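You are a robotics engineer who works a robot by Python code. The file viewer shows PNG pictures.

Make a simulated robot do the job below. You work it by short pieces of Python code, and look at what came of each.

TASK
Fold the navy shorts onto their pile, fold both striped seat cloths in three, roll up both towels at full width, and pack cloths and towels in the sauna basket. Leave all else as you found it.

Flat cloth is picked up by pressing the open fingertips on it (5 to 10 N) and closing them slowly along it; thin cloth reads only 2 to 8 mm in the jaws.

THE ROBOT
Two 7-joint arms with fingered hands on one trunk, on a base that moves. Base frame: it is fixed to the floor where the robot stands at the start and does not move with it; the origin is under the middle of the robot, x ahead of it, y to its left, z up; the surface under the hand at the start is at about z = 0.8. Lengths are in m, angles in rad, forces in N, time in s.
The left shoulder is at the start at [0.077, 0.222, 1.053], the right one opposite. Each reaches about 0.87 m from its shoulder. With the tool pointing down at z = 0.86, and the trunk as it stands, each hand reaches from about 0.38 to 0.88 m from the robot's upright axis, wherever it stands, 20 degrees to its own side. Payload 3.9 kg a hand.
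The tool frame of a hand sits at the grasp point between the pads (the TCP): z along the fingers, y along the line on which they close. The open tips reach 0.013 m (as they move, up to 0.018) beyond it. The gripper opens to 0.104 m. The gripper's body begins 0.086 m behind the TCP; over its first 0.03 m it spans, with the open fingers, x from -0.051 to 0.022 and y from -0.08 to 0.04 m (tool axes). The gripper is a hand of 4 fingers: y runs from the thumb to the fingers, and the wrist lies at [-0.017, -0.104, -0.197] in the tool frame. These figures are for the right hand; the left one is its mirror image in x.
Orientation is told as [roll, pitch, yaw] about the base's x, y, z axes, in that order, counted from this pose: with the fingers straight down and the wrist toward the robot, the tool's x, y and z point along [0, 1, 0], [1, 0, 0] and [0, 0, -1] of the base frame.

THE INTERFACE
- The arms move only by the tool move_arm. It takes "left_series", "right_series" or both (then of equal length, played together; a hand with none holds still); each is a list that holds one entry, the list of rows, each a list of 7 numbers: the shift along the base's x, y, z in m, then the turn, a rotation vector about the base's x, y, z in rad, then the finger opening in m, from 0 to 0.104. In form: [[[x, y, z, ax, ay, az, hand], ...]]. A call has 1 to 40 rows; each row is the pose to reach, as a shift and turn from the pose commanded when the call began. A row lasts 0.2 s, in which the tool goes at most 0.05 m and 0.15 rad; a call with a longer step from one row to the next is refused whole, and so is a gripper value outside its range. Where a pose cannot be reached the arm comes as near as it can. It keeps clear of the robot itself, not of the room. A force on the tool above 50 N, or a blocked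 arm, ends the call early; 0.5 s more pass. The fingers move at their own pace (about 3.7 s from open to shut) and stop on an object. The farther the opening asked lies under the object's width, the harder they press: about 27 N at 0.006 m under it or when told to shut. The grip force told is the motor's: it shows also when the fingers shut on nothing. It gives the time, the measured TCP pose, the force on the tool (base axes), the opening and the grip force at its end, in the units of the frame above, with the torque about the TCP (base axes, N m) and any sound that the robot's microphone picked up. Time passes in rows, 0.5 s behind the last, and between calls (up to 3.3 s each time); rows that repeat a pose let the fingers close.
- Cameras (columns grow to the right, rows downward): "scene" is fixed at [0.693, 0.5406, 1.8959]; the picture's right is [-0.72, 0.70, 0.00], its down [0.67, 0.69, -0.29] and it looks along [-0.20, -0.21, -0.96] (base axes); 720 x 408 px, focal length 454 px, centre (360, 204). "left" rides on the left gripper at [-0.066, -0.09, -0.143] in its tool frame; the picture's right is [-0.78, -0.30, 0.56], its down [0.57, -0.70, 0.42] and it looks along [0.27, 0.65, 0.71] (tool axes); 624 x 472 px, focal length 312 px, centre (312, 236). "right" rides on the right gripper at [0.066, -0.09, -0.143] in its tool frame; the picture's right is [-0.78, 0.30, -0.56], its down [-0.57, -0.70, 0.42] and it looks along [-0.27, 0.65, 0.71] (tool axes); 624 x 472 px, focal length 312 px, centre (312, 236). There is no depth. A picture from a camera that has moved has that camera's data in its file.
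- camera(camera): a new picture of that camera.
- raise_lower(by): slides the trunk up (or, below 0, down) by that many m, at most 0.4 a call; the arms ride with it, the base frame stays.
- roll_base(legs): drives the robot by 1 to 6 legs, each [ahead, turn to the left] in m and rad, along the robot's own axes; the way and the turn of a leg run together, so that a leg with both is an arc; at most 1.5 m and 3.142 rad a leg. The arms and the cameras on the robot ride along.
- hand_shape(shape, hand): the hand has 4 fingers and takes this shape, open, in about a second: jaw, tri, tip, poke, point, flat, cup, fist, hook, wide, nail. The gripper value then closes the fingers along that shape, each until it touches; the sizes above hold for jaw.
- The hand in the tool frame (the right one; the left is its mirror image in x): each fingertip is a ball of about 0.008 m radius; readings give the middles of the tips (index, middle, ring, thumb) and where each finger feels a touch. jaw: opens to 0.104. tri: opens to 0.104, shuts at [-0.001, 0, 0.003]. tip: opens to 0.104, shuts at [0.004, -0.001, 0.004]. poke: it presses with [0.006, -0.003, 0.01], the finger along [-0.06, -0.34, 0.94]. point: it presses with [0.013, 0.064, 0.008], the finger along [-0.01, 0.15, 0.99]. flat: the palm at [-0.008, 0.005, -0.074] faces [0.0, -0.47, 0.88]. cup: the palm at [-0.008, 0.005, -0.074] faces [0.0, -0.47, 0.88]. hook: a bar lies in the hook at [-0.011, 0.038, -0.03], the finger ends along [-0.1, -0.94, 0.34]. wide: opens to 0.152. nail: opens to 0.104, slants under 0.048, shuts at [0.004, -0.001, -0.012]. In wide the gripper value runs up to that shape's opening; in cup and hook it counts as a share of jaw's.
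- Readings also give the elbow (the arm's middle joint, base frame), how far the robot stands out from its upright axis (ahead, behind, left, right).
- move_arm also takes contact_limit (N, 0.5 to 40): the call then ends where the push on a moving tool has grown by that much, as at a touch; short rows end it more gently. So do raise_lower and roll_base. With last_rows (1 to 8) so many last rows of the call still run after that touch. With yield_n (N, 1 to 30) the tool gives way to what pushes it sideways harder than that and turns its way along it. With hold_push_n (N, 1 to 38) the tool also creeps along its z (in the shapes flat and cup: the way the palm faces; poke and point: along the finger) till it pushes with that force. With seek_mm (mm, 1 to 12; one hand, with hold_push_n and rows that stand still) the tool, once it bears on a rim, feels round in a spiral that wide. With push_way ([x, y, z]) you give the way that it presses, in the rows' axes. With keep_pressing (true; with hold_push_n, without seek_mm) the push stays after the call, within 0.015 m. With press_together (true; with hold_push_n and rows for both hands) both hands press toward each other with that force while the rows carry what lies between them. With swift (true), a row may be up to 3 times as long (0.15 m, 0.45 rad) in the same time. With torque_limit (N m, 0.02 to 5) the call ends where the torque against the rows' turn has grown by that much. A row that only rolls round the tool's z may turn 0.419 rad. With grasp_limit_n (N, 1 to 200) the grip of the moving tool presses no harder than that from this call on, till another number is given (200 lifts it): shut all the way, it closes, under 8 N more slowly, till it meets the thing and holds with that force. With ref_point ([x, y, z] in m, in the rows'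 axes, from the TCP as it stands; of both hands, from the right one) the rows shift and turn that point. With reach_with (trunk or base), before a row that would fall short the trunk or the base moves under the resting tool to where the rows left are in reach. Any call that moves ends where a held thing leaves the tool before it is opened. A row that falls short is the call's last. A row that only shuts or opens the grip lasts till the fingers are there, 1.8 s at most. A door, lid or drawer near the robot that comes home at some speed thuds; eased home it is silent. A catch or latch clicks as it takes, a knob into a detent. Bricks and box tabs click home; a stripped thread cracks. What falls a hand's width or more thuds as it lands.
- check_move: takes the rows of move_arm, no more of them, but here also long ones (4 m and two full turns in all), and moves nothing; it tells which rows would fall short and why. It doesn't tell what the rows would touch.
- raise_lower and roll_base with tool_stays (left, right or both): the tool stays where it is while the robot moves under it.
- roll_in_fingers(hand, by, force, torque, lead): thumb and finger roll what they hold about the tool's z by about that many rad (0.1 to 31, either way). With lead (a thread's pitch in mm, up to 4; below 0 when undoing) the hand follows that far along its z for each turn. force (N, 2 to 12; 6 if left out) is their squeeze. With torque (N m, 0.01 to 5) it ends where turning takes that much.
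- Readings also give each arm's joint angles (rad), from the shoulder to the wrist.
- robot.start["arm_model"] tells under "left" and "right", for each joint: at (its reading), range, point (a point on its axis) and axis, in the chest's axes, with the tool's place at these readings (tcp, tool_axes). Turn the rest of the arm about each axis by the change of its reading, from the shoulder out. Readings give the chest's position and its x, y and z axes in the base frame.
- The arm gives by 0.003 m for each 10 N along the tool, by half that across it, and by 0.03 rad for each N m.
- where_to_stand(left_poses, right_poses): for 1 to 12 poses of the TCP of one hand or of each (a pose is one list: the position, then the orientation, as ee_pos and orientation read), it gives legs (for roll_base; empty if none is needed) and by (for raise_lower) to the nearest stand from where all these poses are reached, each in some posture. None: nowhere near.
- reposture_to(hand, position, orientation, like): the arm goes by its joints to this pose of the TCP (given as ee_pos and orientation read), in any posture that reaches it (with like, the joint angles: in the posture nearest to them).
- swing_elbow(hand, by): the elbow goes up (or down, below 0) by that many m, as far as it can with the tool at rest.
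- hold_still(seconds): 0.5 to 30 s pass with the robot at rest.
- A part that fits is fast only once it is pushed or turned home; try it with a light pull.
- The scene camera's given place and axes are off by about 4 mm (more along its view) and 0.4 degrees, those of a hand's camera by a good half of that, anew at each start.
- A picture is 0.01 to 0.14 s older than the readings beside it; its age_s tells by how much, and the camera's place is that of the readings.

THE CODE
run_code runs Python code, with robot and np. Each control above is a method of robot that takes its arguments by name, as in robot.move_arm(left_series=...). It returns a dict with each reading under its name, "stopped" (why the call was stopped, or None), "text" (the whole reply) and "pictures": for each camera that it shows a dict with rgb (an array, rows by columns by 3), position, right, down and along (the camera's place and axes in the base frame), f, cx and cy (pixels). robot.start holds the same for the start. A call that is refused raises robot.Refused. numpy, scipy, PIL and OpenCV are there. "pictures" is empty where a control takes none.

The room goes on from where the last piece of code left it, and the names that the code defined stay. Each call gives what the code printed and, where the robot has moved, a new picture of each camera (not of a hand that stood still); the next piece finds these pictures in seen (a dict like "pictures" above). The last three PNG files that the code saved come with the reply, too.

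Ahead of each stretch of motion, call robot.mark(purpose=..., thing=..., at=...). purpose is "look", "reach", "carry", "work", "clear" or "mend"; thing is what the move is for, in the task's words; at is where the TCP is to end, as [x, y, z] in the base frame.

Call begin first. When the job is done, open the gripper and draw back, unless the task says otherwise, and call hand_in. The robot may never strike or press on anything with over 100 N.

Request:
begin()

```text
The code runs in /workdir/runs/start0.
time_s: 0.0
left_ee_pos: [0.5141, 0.3235, 0.9746]
left_orientation: [-0.003, -0.007, 0.003]
left_force: [0.0, 0.0, 0.0]
left_moment: [0.0, 0.0, 0.0]
left_gripper_width: 0.1037
left_grip_force: 0.2
left_shape: jaw
left_fingertips: [[-0.0119, 0.0591, 0.003], [0.0113, 0.0601, 0.0035], [0.0355, 0.0597, 0.0], [-0.0001, -0.0602, 0.0012]]
left_joint angles: [0.368, 1.026, 0.134, 2.267, 0.998, -1.775, 0.621]
left_elbow: [0.182, 0.4639, 0.9309]
right_ee_pos: [0.5887, -0.1976, 0.9848]
right_orientation: [0.0, 0.005, -0.002]
right_force: [0.0, 0.0, 0.0]
right_moment: [0.0, 0.0, 0.0]
right_gripper_width: 0.1037
right_grip_force: 0.1
right_shape: jaw
right_fingertips: [[0.0122, 0.0588, 0.0031], [-0.0112, 0.0595, 0.0042], [-0.0345, 0.0588, 0.0], [-0.0004, -0.0598, 0.0016]]
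right_joint angles: [1.073, 1.211, -0.567, 1.745, -1.958, 1.506, -2.478]
right_elbow: [0.2669, -0.449, 1.061]
trunk travel left (down, up): [-0.504, 0.436]
robot x, y, heading: [0.0001, -0.0004, -0.002]
stands out: [0.66, 0.24, 0.55, 0.52]
chest position: [0.0, -0.0002, 1.0518]
chest axes: [[1.0, 0.0, -0.0002], [0.0, 1.0, 0.0], [0.0002, 0.0, 1.0]]
at 0 s; pictures: scene, right, left
```

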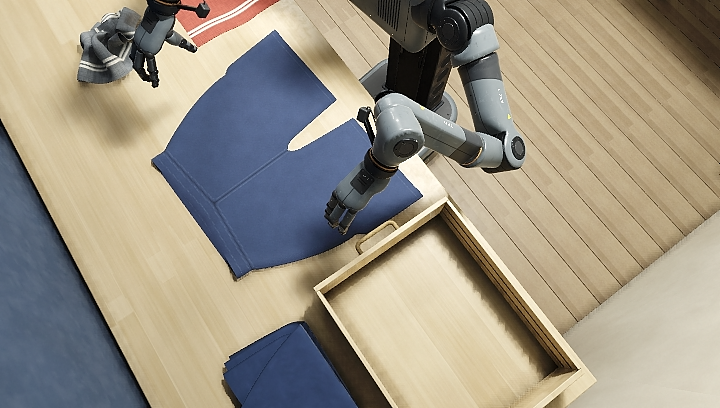

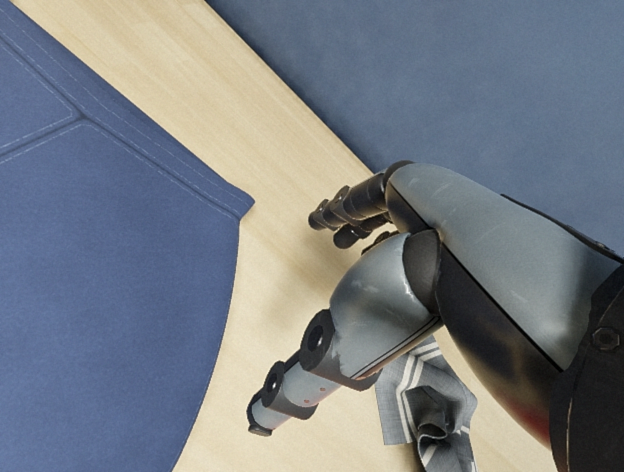

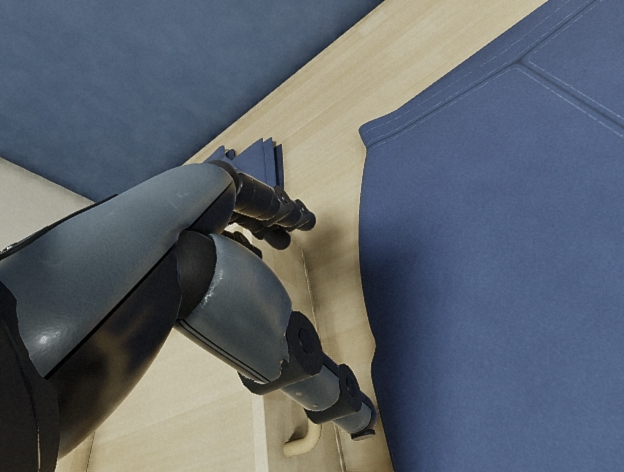

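```python
import numpy as np, cv2, json
from PIL import Image
print(robot.start.keys())
for k,v in robot.start.items():
    if k not in('pictures','text'): print(k,v)
P=robot.start['pictures']
for k,p in P.items(): print(k,{a:(b if a!='rgb' else b.shape) for a,b in p.items()})
def ray(p,u,v):
    d=np.array(p['along'])+np.array(p['right'])*(u-p['cx'])/p['f']+np.array(p['down'])*(v-p['cy'])/p['f']
    return np.array(p['position']),d
def bp(p,u,v,z=0.8):
    o,d=ray(p,u,v); return o+d*(z-o[2])/d[2]
def pj(p,X):
    X=np.asarray(X,float)-np.array(p['position'])
    zz=X@np.array(p['along'])
    return np.stack([p['cx']+p['f']*(X@np.array(p['right']))/zz,p['cy']+p['f']*(X@np.array(p['down']))/zz],-1)
def ortho(p,x0,x1,y0,y1,z=0.8,s=1000,grid=0.1,name=None):
    # up=+x, left=+y
    H=int((x1-x0)*s);W=int((y1-y0)*s)
    xs=x1-(np.arange(H)+.5)/s; ys=y1-(np.arange(W)+.5)/s
    X=np.stack(np.broadcast_arrays(xs[:,None],ys[None,:],z),-1)
    uv=pj(p,X).astype(np.float32)
    zz=(X-np.array(p['position']))@np.array(p['along'])
    uv[zz<=0.01]=-100
    im=cv2.remap(np.ascontiguousarray(p['rgb']),uv[...,0],uv[...,1],cv2.INTER_CUBIC)
    if grid:
        ov=im.copy()
        for x in np.arange(np.ceil(x0/grid),np.floor(x1/grid)+1)*grid:
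            r=int((x1-x)*s); cv2.line(ov,(0,r),(W,r),(0,255,0),1); cv2.putText(im,'%.2f'%x,(2,r-2),0,0.4,(255,0,0),1);cv2.putText(ov,'%.2f'%x,(2,r-2),0,0.4,(255,0,0),1)
        for y in np.arange(np.ceil(y0/grid),np.floor(y1/grid)+1)*grid:
            c=int((y1-y)*s); cv2.line(ov,(c,0),(c,H),(0,255,0),1); cv2.putText(im,'%.2f'%y,(c+2,12),0,0.4,(255,0,0),1);cv2.putText(ov,'%.2f'%y,(c+2,12),0,0.4,(255,0,0),1)
        im=cv2.addWeighted(im,0.7,ov,0.3,0)
    if name: Image.fromarray(im).save(name)
    return im
ortho(P['scene'],0.0,1.3,-0.8,1.2,s=700,name='o.png')
Image.fromarray(P['scene']['rgb']).resize((1440,816),Image.LANCZOS).save('s.png')
```

```text
dict_keys(['stopped', 'text', 'time_s', 'left_ee_pos', 'left_orientation', 'left_force', 'left_moment', 'left_gripper_width', 'left_grip_force', 'left_shape', 'left_fingertips', 'left_joint angles', 'left_elbow', 'right_ee_pos', 'right_orientation', 'right_force', 'right_moment', 'right_gripper_width', 'right_grip_force', 'right_shape', 'right_fingertips', 'right_joint angles', 'right_elbow', 'trunk travel left (down, up)', 'robot x, y, heading', 'stands out', 'chest position', 'chest axes', 'pictures', 'arm_model'])
stopped None
time_s 0.0
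left_ee_pos [0.5141, 0.3235, 0.9746]
left_orientation [-0.003, -0.007, 0.003]
left_force [0.0, 0.0, 0.0]
left_moment [0.0, 0.0, 0.0]
left_gripper_width 0.1037
left_grip_force 0.2
left_shape jaw
left_fingertips [[-0.0119, 0.0591, 0.003], [0.0113, 0.0601, 0.0035], [0.0355, 0.0597, 0.0], [-0.0001, -0.0602, 0.0012]]
left_joint angles [0.368, 1.026, 0.134, 2.267, 0.998, -1.775, 0.621]
left_elbow [0.182, 0.4639, 0.9309]
right_ee_pos [0.5887, -0.1976, 0.9848]
right_orientation [0.0, 0.005, -0.002]
right_force [0.0, 0.0, 0.0]
right_moment [0.0, 0.0, 0.0]
right_gripper_width 0.1037
right_grip_force 0.1
right_shape jaw
right_fingertips [[0.0122, 0.0588, 0.0031], [-0.0112, 0.0595, 0.0042], [-0.0345, 0.0588, 0.0], [-0.0004, -0.0598, 0.0016]]
right_joint angles [1.073, 1.211, -0.567, 1.745, -1.958, 1.506, -2.478]
right_elbow [0.2669, -0.449, 1.061]
trunk travel left (down, up) [-0.504, 0.436]
robot x, y, heading [0.0001, -0.0004, -0.002]
stands out [0.66, 0.24, 0.55, 0.52]
chest position [0.0, -0.0002, 1.0518]
chest axes [[1.0, 0.0, -0.0002], [0.0, 1.0, 0.0], [0.0002, 0.0, 1.0]]
arm_model {'left': {'at': [0.36896, 1.0259, 0.13456, 2.26683, 0.9985, -1.77483, 0.62081], 'range': [[-1.15192, 2.96706], [-0.40143, 2.56563], [-2.56563, 2.56563], [0.03491, 2.51327], [-2.86234, 2.86234], [-2.00713, 2.00713], [-3.00197, 3.00197]], 'point': [[0.0698, 0.1535, 0.0001], [0.0772, 0.2226, 0.0014], [0.1006, 0.2955, -0.0394], [0.1818, 0.4646, -0.1211], [0.2608, 0.4215, -0.0527], [0.4076, 0.3408, 0.1189], [0.4411, 0.3408, 0.0752]], 'axis': [[0.0, -0.9553, -0.2955], [0.9327, -0.1066, 0.3447], [-0.2698, -0.8404, 0.4701], [0.3625, -0.541, -0.7589], [-0.5116, 0.5652, -0.6472], [-0.4586, -0.8166, -0.3506], [-0.6079, 0.0005, 0.794]], 'slides': [False, False, False, False, False, False, False], 'tcp': [0.5136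, 0.3237, -0.0768], 'tool_axes': [[-0.0041, 1.0, -0.0037], [1.0, 0.0041, 0.0076], [0.0076, -0.0037, -1.0]]}, 'right': {'at': [1.0732, 1.21091, -0.56793, 1.74463, -1.95861, 1.50587, -2.47907], 'range': [[-1.15192, 2.96706], [-0.40143, 2.56563], [-2.56563, 2.56563], [0.03491, 2.51327], [-2.86234, 2.86234], [-2.00713, 2.00713], [-3.00197, 3.00197]], 'point': [[0.0698, -0.1536, 0.0001], [0.0879, -0.2199, 0.0103], [0.1346, -0.2929, 0.0063], [0.2668, -0.449, 0.0094], [0.3597, -0.4045, 0.0558], [0.485, -0.214, 0.1301], [0.5179, -0.2141, 0.086]], 'axis': [[0.0, -0.9553, 0.2955], [-0.4772, -0.2597, -0.8396], [0.5387, -0.8412, -0.0461], [-0.3286, -0.2602, 0.9079], [0.6709, 0.6123, 0.4183], [-0.4912, 0.7895, -0.368], [0.5979, -0.0017, -0.8016]], 'slides': [False, False, False, False, False, False, False], 'tcp': [0.5885, -0.1975, -0.0669], 'tool_axes': [[0.0024, 1.0, -0.0003], [1.0, -0.0024, -0.0049], [-0.0049, -0.0003, -1.0]]}}
scene {'position': array([0.693 , 0.5406, 1.8959]), 'right': array([-0.7187,  0.6953,  0.    ]), 'down': array([ 0.666 ,  0.6884, -0.2874]), 'along': array([-0.1998, -0.2066, -0.9578]), 'f': 453.6, 'cx': 360.0, 'cy': 204.0, 'age_s': 0.024, 'rgb': (408, 720, 3)}
right {'position': array([ 0.4999, -0.1312,  1.1267]), 'right': array([ 0.2966, -0.777 ,  0.5553]), 'down': array([-0.7051, -0.5703, -0.4214]), 'along': array([ 0.6442, -0.2665, -0.717 ]), 'f': 311.8, 'cx': 312.0, 'cy': 236.0, 'age_s': 0.026, 'rgb': (472, 624, 3)}
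left {'position': array([0.4223, 0.2573, 1.1182]), 'right': array([-0.2893, -0.7785, -0.5569]), 'down': array([-0.6999,  0.569 , -0.4318]), 'along': array([ 0.653 ,  0.2649, -0.7095]), 'f': 311.8, 'cx': 312.0, 'cy': 236.0, 'age_s': 0.056, 'rgb': (472, 624, 3)}
at 0 s; pictures: o.png, s.png
```

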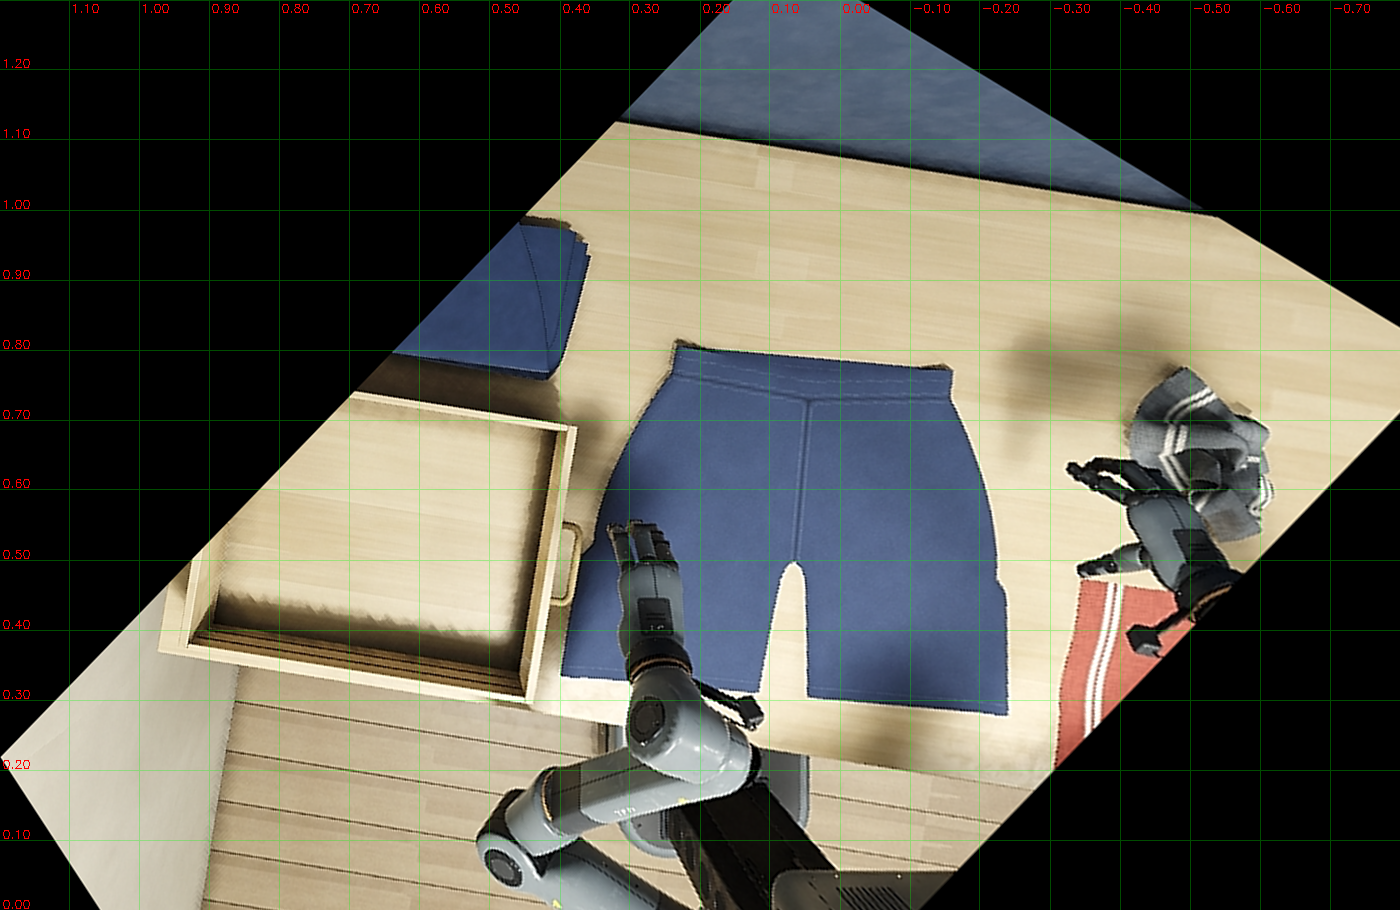

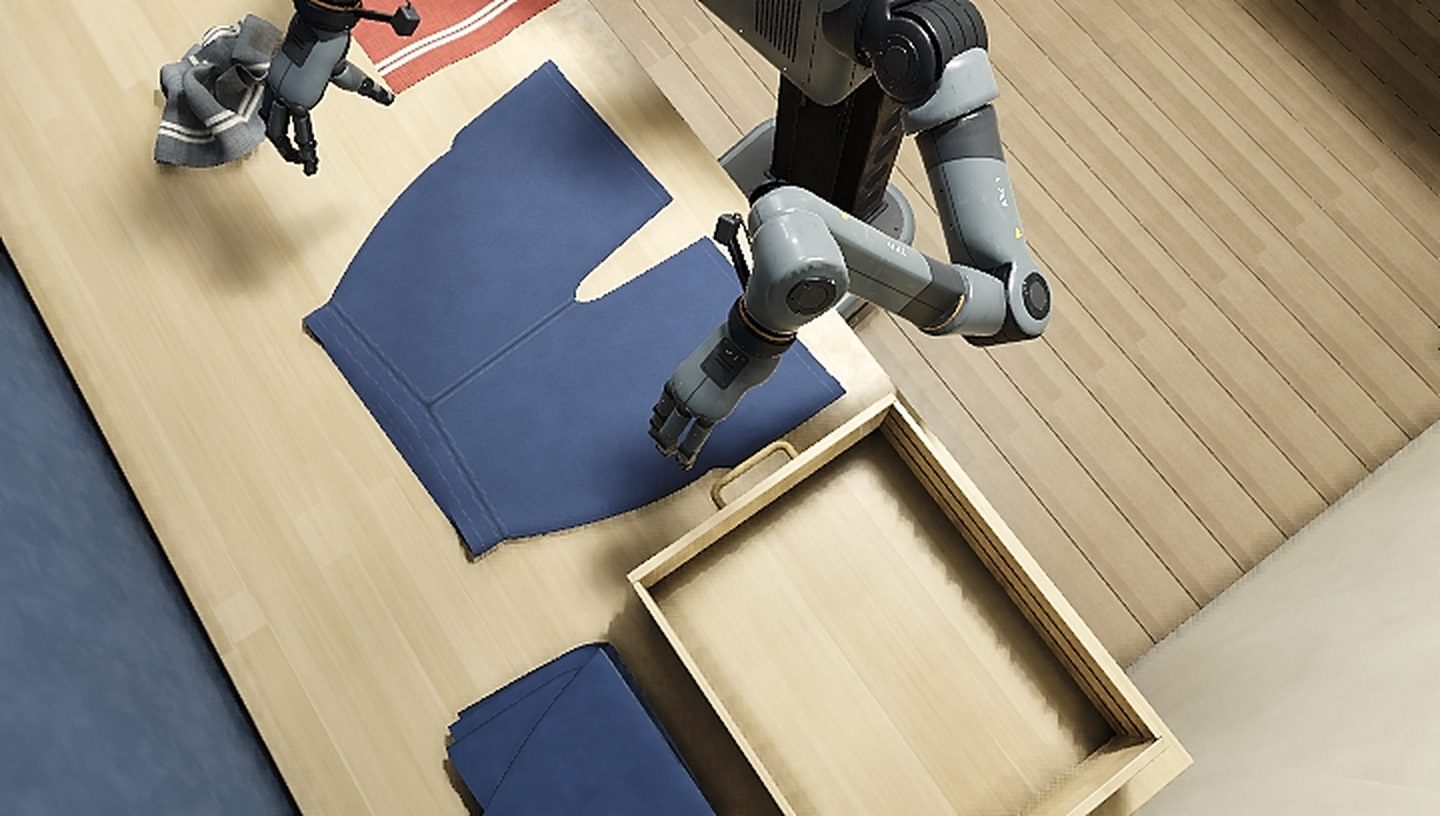

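```python
a=ortho(P['right'],0.2,1.2,-1.0,0.4,s=700,name='or.png')
b=ortho(P['left'],0.2,1.2,-0.3,1.1,s=700,name='ol.png')
c=ortho(P['scene'],0.2,1.05,-0.35,0.75,s=1200,grid=0.05,name='o.png')
```

```text
at 0 s; pictures: or.png, ol.png, o.png
```

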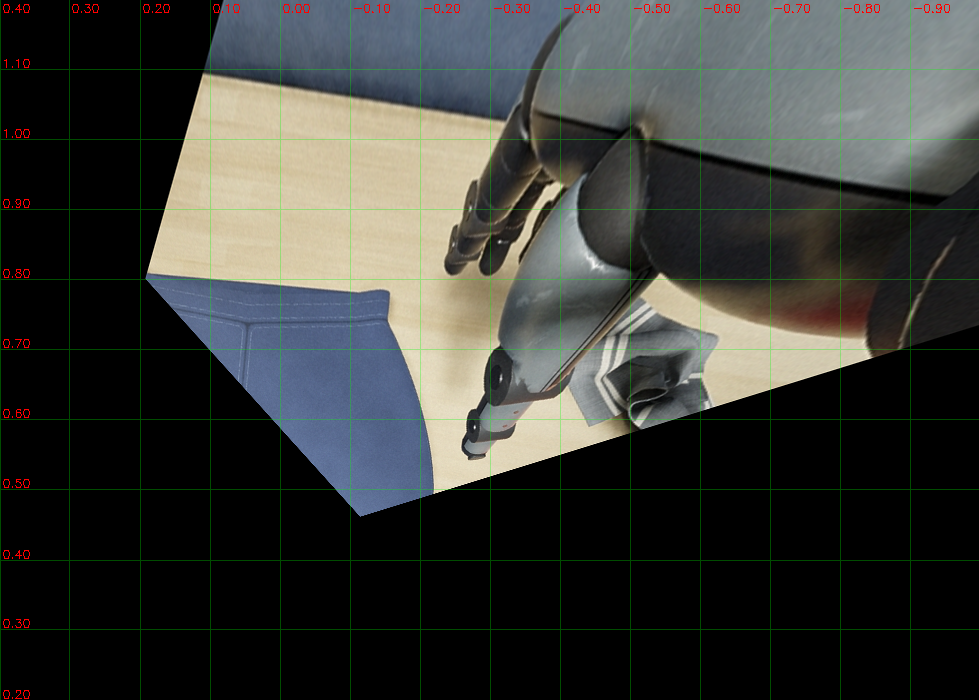

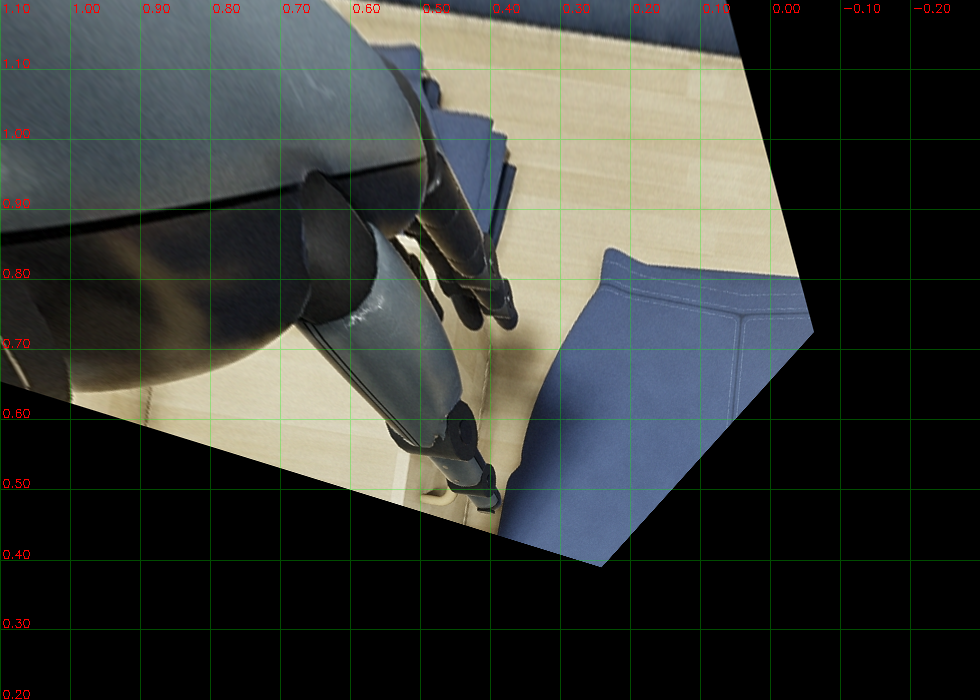

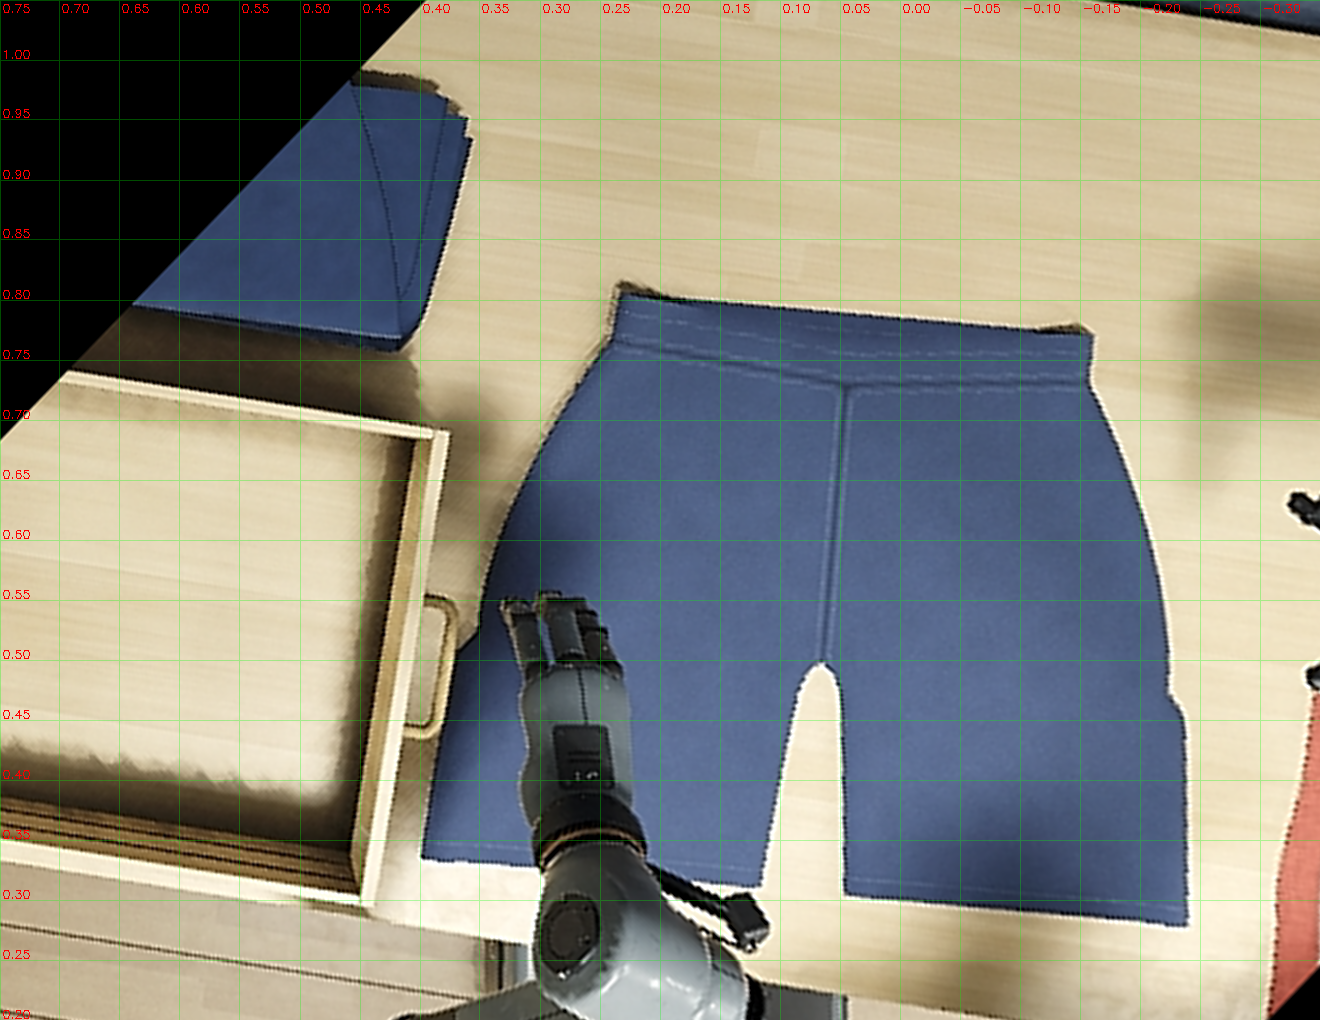

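```python
def tri(obs):
    A=np.zeros((3,3));b=np.zeros(3)
    for p,u,v in obs:
        o,d=ray(p,u,v);d=d/np.linalg.norm(d);M=np.eye(3)-np.outer(d,d);A+=M;b+=M@o
    X=np.linalg.solve(A,b)
    return X.round(4),[np.round(pj(p,X)-[u,v],1) for p,u,v in obs]
S,Rr,Ll=P['scene'],P['right'],P['left']
print('seam top',tri([(S,215,202),(Rr,83,117),(Ll,518,63)]))
print('waist R',tri([(S,151.5,160),(Rr,255,202)]))
print('waist L',tri([(S,237,278),(Ll,359,128)]))
print('band R',tri([(S,165,151),(Rr,240,220)]))
print('band L',tri([(S,252,269),(Ll,367,148)]))
def crop(p,u0,u1,v0,v1,k,name,g=1.0):
    im=p['rgb'][v0:v1,u0:u1].astype(float)/255
    im=(im**g*255).astype(np.uint8)
    Image.fromarray(im).resize(((u1-u0)*k,(v1-v0)*k),Image.BICUBIC).save(name)
crop(S,200,400,290,408,6,'a.png',0.7)
crop(Ll,180,400,100,260,5,'b.png',0.7)
crop(S,300,620,0,408,3,'c.png',0.7)
```

```text
seam top (array([0.7297, 0.047 , 0.8081]), [array([-2.5,  0.9]), array([-5.4, -3.6]), array([5.4, 1.4])])
waist R (array([ 0.7714, -0.1548,  0.8094]), [array([-1.1, -0.3]), array([-2. ,  0.2])])
waist L (array([0.8037, 0.2376, 0.8289]), [array([-0.9, -0.7]), array([-1.1,  1.6])])
band R (array([ 0.7318, -0.1509,  0.8105]), [array([-1.4, -0.4]), array([-2.8,  0.5])])
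band L (array([0.7651, 0.245 , 0.8233]), [array([-0.7, -0.5]), array([-0.8,  1.2])])
at 0 s; pictures: a.png, b.png, c.png
```

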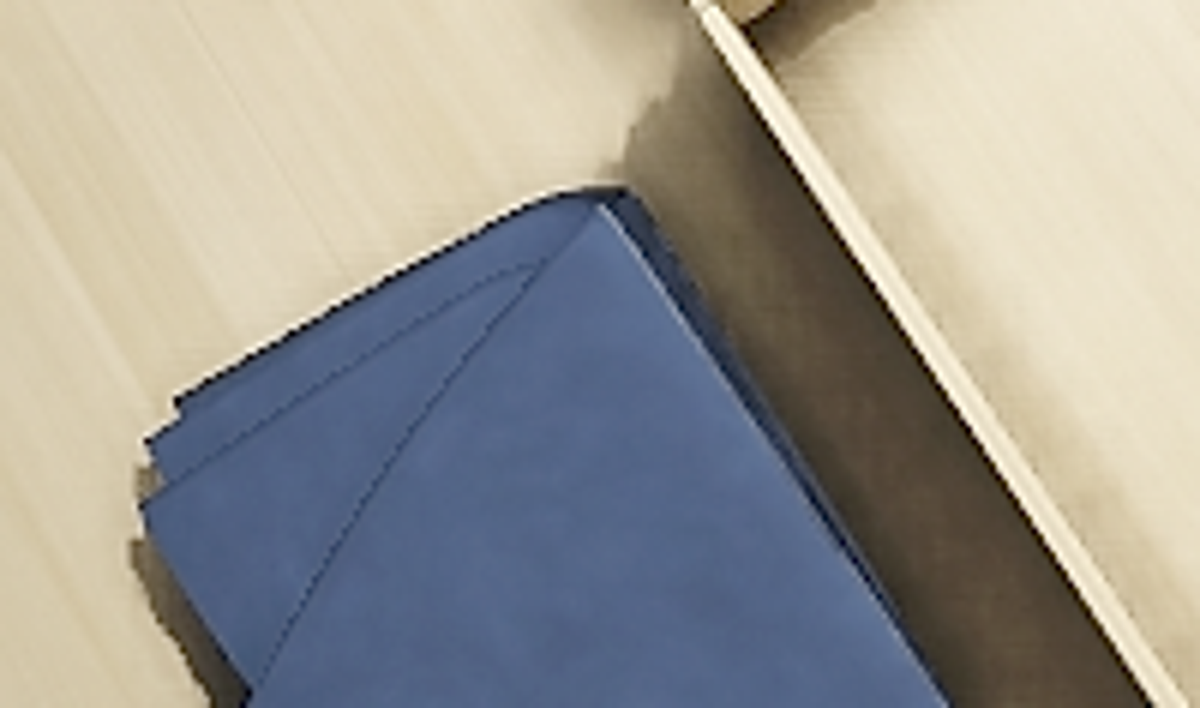

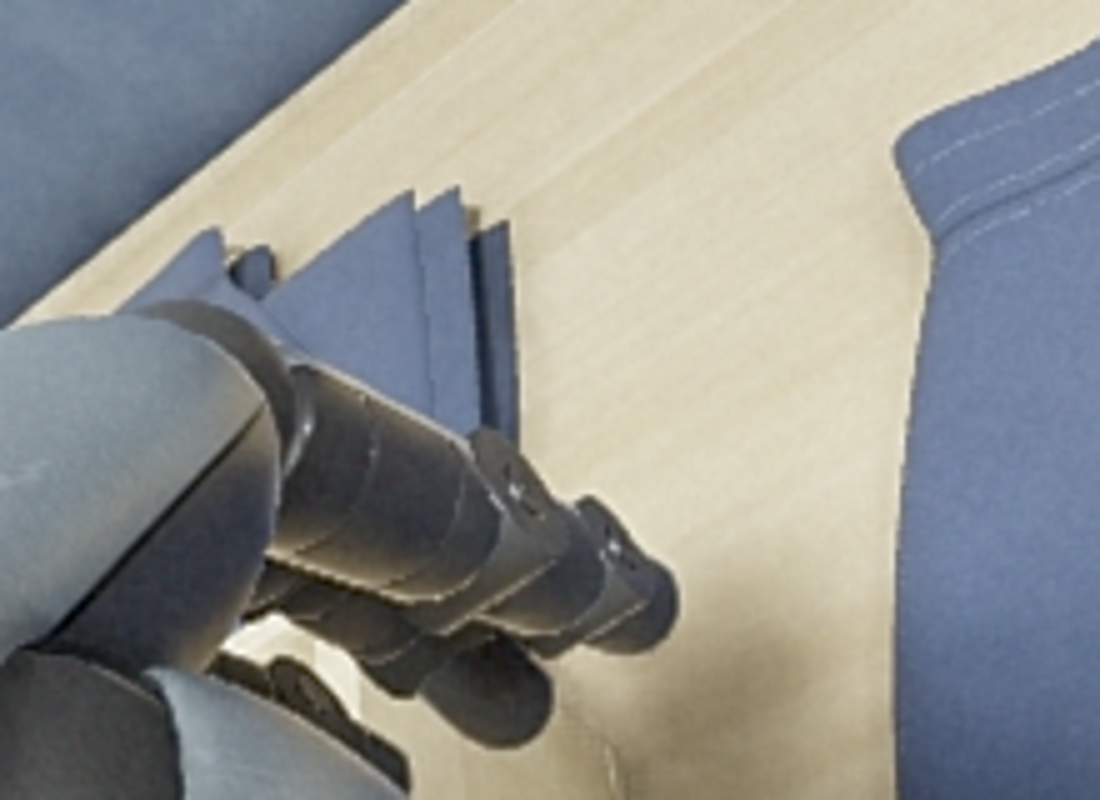

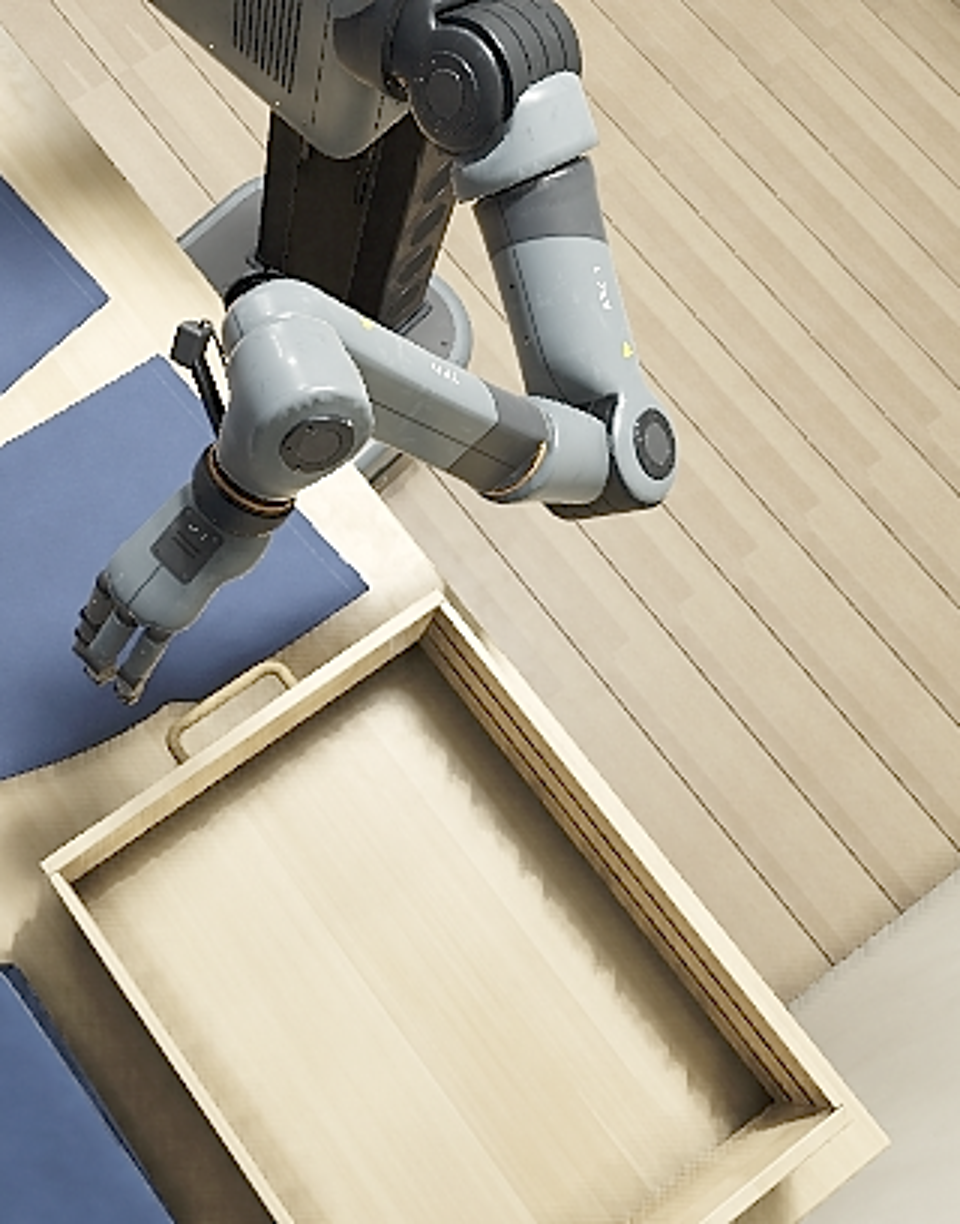

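```python
print('pile hem corners',tri([(S,223.3,374.7),(Ll,262.4,138)]),tri([(S,224,363.5),(Ll,271.6,137.4)]),tri([(S,229.2,357),(Ll,281.8,144.2)]))
for z in (0.83,0.85,0.87): print(z,'pile near corner',bp(S,300,324,z).round(3),'near edge',bp(S,358,408,z).round(3),'waist corner',bp(Ll,223.6,145.6,z).round(3))
print('basket far right top',tri([(S,314,288),(Ll,247,222)]))
for z in (0.88,0.9,0.92): print(z,[bp(S,u,v,z).round(3) for u,v in[(314,288),(447,197),(581,370),(369,256),(397,230)]])
print('basket floor',[bp(S,u,v,0.81).round(3) for u,v in[(441,215),(558,368),(328,298)]])
print('table',[bp(S,u,v,0.8).round(3) for u,v in[(597,381),(445,192),(360,80),(296,0),(0,120),(150,408)]])
from scipy.spatial.transform import Rotation as Rot
from scipy.optimize import least_squares
AM=robot.start['arm_model']
R0=np.array([[0,1,0],[1,0,0],[0,0,-1.]]).T
def Rof(rpy): return Rot.from_euler('xyz',rpy).as_matrix()@R0
def rpyof(R): return Rot.from_matrix(R@R0.T).as_euler('xyz')
def fk(h,q):
    m=AM[h];R=np.eye(3);t=np.zeros(3);pts=[]
    for i in range(7):
        a=np.array(m['axis'][i]);a/=np.linalg.norm(a);p=np.array(m['point'][i])
        pts.append(R@p+t)
        th=q[i]-m['at'][i];K=np.array([[0,-a[2],a[1]],[a[2],0,-a[0]],[-a[1],a[0],0]])
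        Ri=np.eye(3)+np.sin(th)*K+(1-np.cos(th))*K@K
        t=R@(p-Ri@p)+t;R=R@Ri
    return R@np.array(m['tcp'])+t,R@np.array(m['tool_axes']).T,np.array(pts)
for h in('left','right'):
    p,R,pts=fk(h,AM[h]['at']);print(p,rpyof(R),np.linalg.norm(np.diff(pts,axis=0),axis=1))
    q=np.array(AM[h]['at']);best=0
    for e in np.linspace(0.035,2.5,8):
        q[3]=e;p,R,pts=fk(h,q);print('  elbow',round(e,2),np.linalg.norm(pts[5]-pts[1]).round(3),np.linalg.norm(pts[5]-pts[0]).round(3))
```

```text
pile hem corners (array([0.9603, 0.3821, 0.8334]), [array([-0.8, -0.4]), array([-0.5,  1. ])]) (array([0.9449, 0.3652, 0.8306]), [array([-0.6, -0.3]), array([-0.4,  0.7])]) (array([0.932 , 0.3589, 0.8136]), [array([-0.9, -0.5]), array([-0.6,  1.1])])
0.83 pile near corner [0.767 0.421 0.83 ] near edge [0.794 0.639 0.83 ] waist corner [1.056 0.474 0.83 ]
0.85 pile near corner [0.765 0.423 0.85 ] near edge [0.792 0.637 0.85 ] waist corner [1.012 0.459 0.85 ]
0.87 pile near corner [0.764 0.425 0.87 ] near edge [0.79  0.635 0.87 ] waist corner [0.968 0.444 0.87 ]
basket far right top (array([0.6881, 0.3977, 0.9148]), [array([1.2, 0.3]), array([ 1. , -2.1])])
0.88 [array([0.689, 0.39 , 0.88 ]), array([0.322, 0.451, 0.88 ]), array([0.4  , 0.908, 0.88 ]), array([0.552, 0.424, 0.88 ]), array([0.463, 0.425, 0.88 ])]
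0.9 [array([0.689, 0.393, 0.9  ]), array([0.33 , 0.453, 0.9  ]), array([0.406, 0.9  , 0.9  ]), array([0.555, 0.426, 0.9  ]), array([0.468, 0.428, 0.9  ])]
0.92 [array([0.69 , 0.396, 0.92 ]), array([0.337, 0.455, 0.92 ]), array([0.412, 0.893, 0.92 ]), array([0.557, 0.428, 0.92 ]), array([0.472, 0.43 , 0.92 ])]
basket floor [array([0.342, 0.467, 0.81 ]), array([0.414, 0.894, 0.81 ]), array([0.681, 0.42 , 0.81 ])]
table [array([0.37 , 0.976, 0.8  ]), array([0.287, 0.432, 0.8  ]), array([0.217, 0.049, 0.8  ]), array([ 0.167, -0.272,  0.8  ]), array([ 0.993, -0.533,  0.8  ]), array([1.129, 0.32 , 0.8  ])]
[ 0.5136  0.3237 -0.0768] [-0.00371553 -0.00759215  0.00411401] [0.06950727 0.08675604 0.20460484 0.11303614 0.23981095 0.05506305]
  elbow 0.04 0.635 0.696
  elbow 0.39 0.642 0.704
  elbow 0.74 0.629 0.69
  elbow 1.09 0.597 0.655
  elbow 1.44 0.547 0.6
  elbow 1.8 0.481 0.526
  elbow 2.15 0.4 0.437
  elbow 2.5 0.308 0.336
[ 0.5885 -0.1975 -0.0669] [-0.00030588  0.00489959 -0.00240073] [0.06947906 0.08675189 0.20458167 0.11297619 0.23981416 0.05502027]
  elbow 0.04 0.633 0.696
  elbow 0.39 0.623 0.681
  elbow 0.74 0.593 0.645
  elbow 1.09 0.546 0.589
  elbow 1.44 0.481 0.515
  elbow 1.8 0.403 0.425
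  elbow 2.15 0.312 0.322
  elbow 2.5 0.213 0.209
at 0 s; pictures: none, as the robot has not moved
```

```python
from scipy.spatial.transform import Slerp
from scipy.interpolate import PchipInterpolator
st=dict(robot.start)
D=np.deg2rad
def Rz(a): return Rot.from_rotvec([0,0,a]).as_matrix()
def Rax(ax,a): ax=np.array(ax,float);return Rot.from_rotvec(ax/np.linalg.norm(ax)*a).as_matrix()
def ori(yaw=0,pitch=0,roll=0):
    # degrees; pitch>0: fingers lean forward (along own heading); roll>0: fingers lean to own left
    return Rz(D(yaw))@Rax([0,1,0],-D(pitch))@Rax([1,0,0],D(roll))@R0
def pose(h): return np.array(st[h+'_ee_pos']),Rof(st[h+'_orientation'])
grip={'left':0.104,'right':0.104}
def upd(r,show=True):
    for k,v in r.items():
        if k not in('pictures',): st[k]=v
    if show:
        print('t',r.get('time_s'),'stopped:',r.get('stopped'),'base',r.get('robot x, y, heading'),'chest z',r.get('chest position',[0,0,0])[2])
        for h in('left','right'):
            if h+'_ee_pos' in r: print(' ',h,r[h+'_ee_pos'],np.rad2deg(r[h+'_orientation']).round(0),'F',r[h+'_force'],'w',r[h+'_gripper_width'],'g',r[h+'_grip_force'])
    return r
def rows_of(h,poses):
    p0,Rc=pose(h)
    return [[*map(float,np.array(p)-p0),*map(float,Rot.from_matrix(R@Rc.T).as_rotvec()),float(g)] for p,R,g in poses]
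def chk(L=None,R=None):
    kw={}
    if L is not None: kw['left_series']=[rows_of('left',L)]
    if R is not None: kw['right_series']=[rows_of('right',R)]
    r=robot.check_move(**kw);return r['text']
def inrobot(poses,bx,by,th):
    # pose that, from the present stand, equals the given pose from stand (bx,by,th)
    x,y,t=st['robot x, y, heading'];M=Rz(t-th)
    return [(M@(np.array(p)-[bx,by,0])+[x,y,0],M@R,g) for p,R,g in poses]
Lp=[([0.375,0.36,0.9],ori(-25),.06),([0.375,0.36,0.815],ori(-25),.06),([0.368,0.28,0.95],ori(-35),0),([0.355,0.15,1.0],ori(-45),0)]
Rp=[([0.772,0.205,0.9],ori(35),.06),([0.772,0.205,0.815],ori(35),.06),([0.768,0.16,0.9],ori(30),0),([0.762,0.09,0.93],ori(25),0)]
for th in (20,28): print(th,chk(inrobot(Lp,0,0,D(th)),inrobot(Rp,0,0,D(th))))
Lp2=[([0.355,0.15,1.0],ori(-45),0),([0.345,0.0,1.0],ori(-55),0),([0.335,-0.12,0.93],ori(-65),0),([0.328,-0.2,0.83],ori(-70),0)]
Rp2=[([0.762,0.09,0.93],ori(25),0),([0.755,0.0,0.93],ori(25),0),([0.75,-0.07,0.89],ori(25,10),0),([0.745,-0.12,0.83],ori(30,20),0)]
for th in (0,8): print(th,chk(inrobot(Lp2,0,0,D(th)),inrobot(Rp2,0,0,D(th))))
```

```text
20 right hand would fall short: row 1, 2, 3 (row 1: joint 7 at its end (1 is at the shoulder); short by 0.017 m and 0.017 rad; another posture of the arm reaches the last pose; with reach_with the robot looks for a place from which the rows are in reach)
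left fingertips at the last pose, as now bent (base frame): [[0.399, -0.04, 0.997], [0.42, -0.031, 0.996], [0.442, -0.021, 1.0], [0.359, 0.073, 0.999]]
right fingertips at the last pose, as now bent (base frame): [[0.804, -0.161, 0.927], [0.807, -0.184, 0.926], [0.808, -0.208, 0.93], [0.687, -0.183, 0.929]]
28 every row is in reach
left fingertips at the last pose, as now bent (base frame): [[0.389, -0.095, 0.997], [0.412, -0.09, 0.996], [0.435, -0.083, 1.0], [0.366, 0.022, 0.999]]
right fingertips at the last pose, as now bent (base frame): [[0.774, -0.271, 0.927], [0.774, -0.294, 0.926], [0.772, -0.318, 0.93], [0.655, -0.277, 0.929]]
0 left hand would fall short: row 1, 2, 3, 4 (row 1: joint 1, 4 at its end (1 is at the shoulder); short by 0.087 m and 0.279 rad; another posture of the arm reaches the last pose; with reach_with the robot looks for a place from which the rows are in reach)
right hand would fall short: row 1, 2, 3, 4 (row 1: joint 7 at its end (1 is at the shoulder); short by 0.025 m and 0.035 rad; another posture of the arm reaches the last pose; with reach_with the robot looks for a place from which the rows are in reach)
left fingertips at the last pose, as now bent (base frame): [[0.336, -0.261, 0.827], [0.358, -0.254, 0.826], [0.381, -0.246, 0.83], [0.307, -0.145, 0.829]]
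right fingertips at the last pose, as now bent (base frame): [[0.788, -0.083, 0.847], [0.8, -0.103, 0.847], [0.81, -0.125, 0.85], [0.696, -0.15, 0.808]]
8 left hand would fall short: row 1, 3, 4 (row 1: joint 4 at its end (1 is at the shoulder); short by 0.02 m and 0.07 rad; another posture of the arm reaches the last pose; with reach_with the robot looks for a place from which the rows are in reach)
right hand would fall short: row 4 (row 4: joint 7 at its end (1 is at the shoulder); short by 0.036 m and 0.087 rad; another posture of the arm reaches the last pose; with reach_with the robot looks for a place from which the rows are in reach)
left fingertips at the last pose, as now bent (base frame): [[0.297, -0.305, 0.827], [0.319, -0.301, 0.826], [0.343, -0.296, 0.83], [0.284, -0.186, 0.829]]
right fingertips at the last pose, as now bent (base frame): [[0.769, -0.192, 0.847], [0.778, -0.213, 0.847], [0.785, -0.236, 0.85], [0.669, -0.245, 0.808]]
at 0 s; pictures: scene
```

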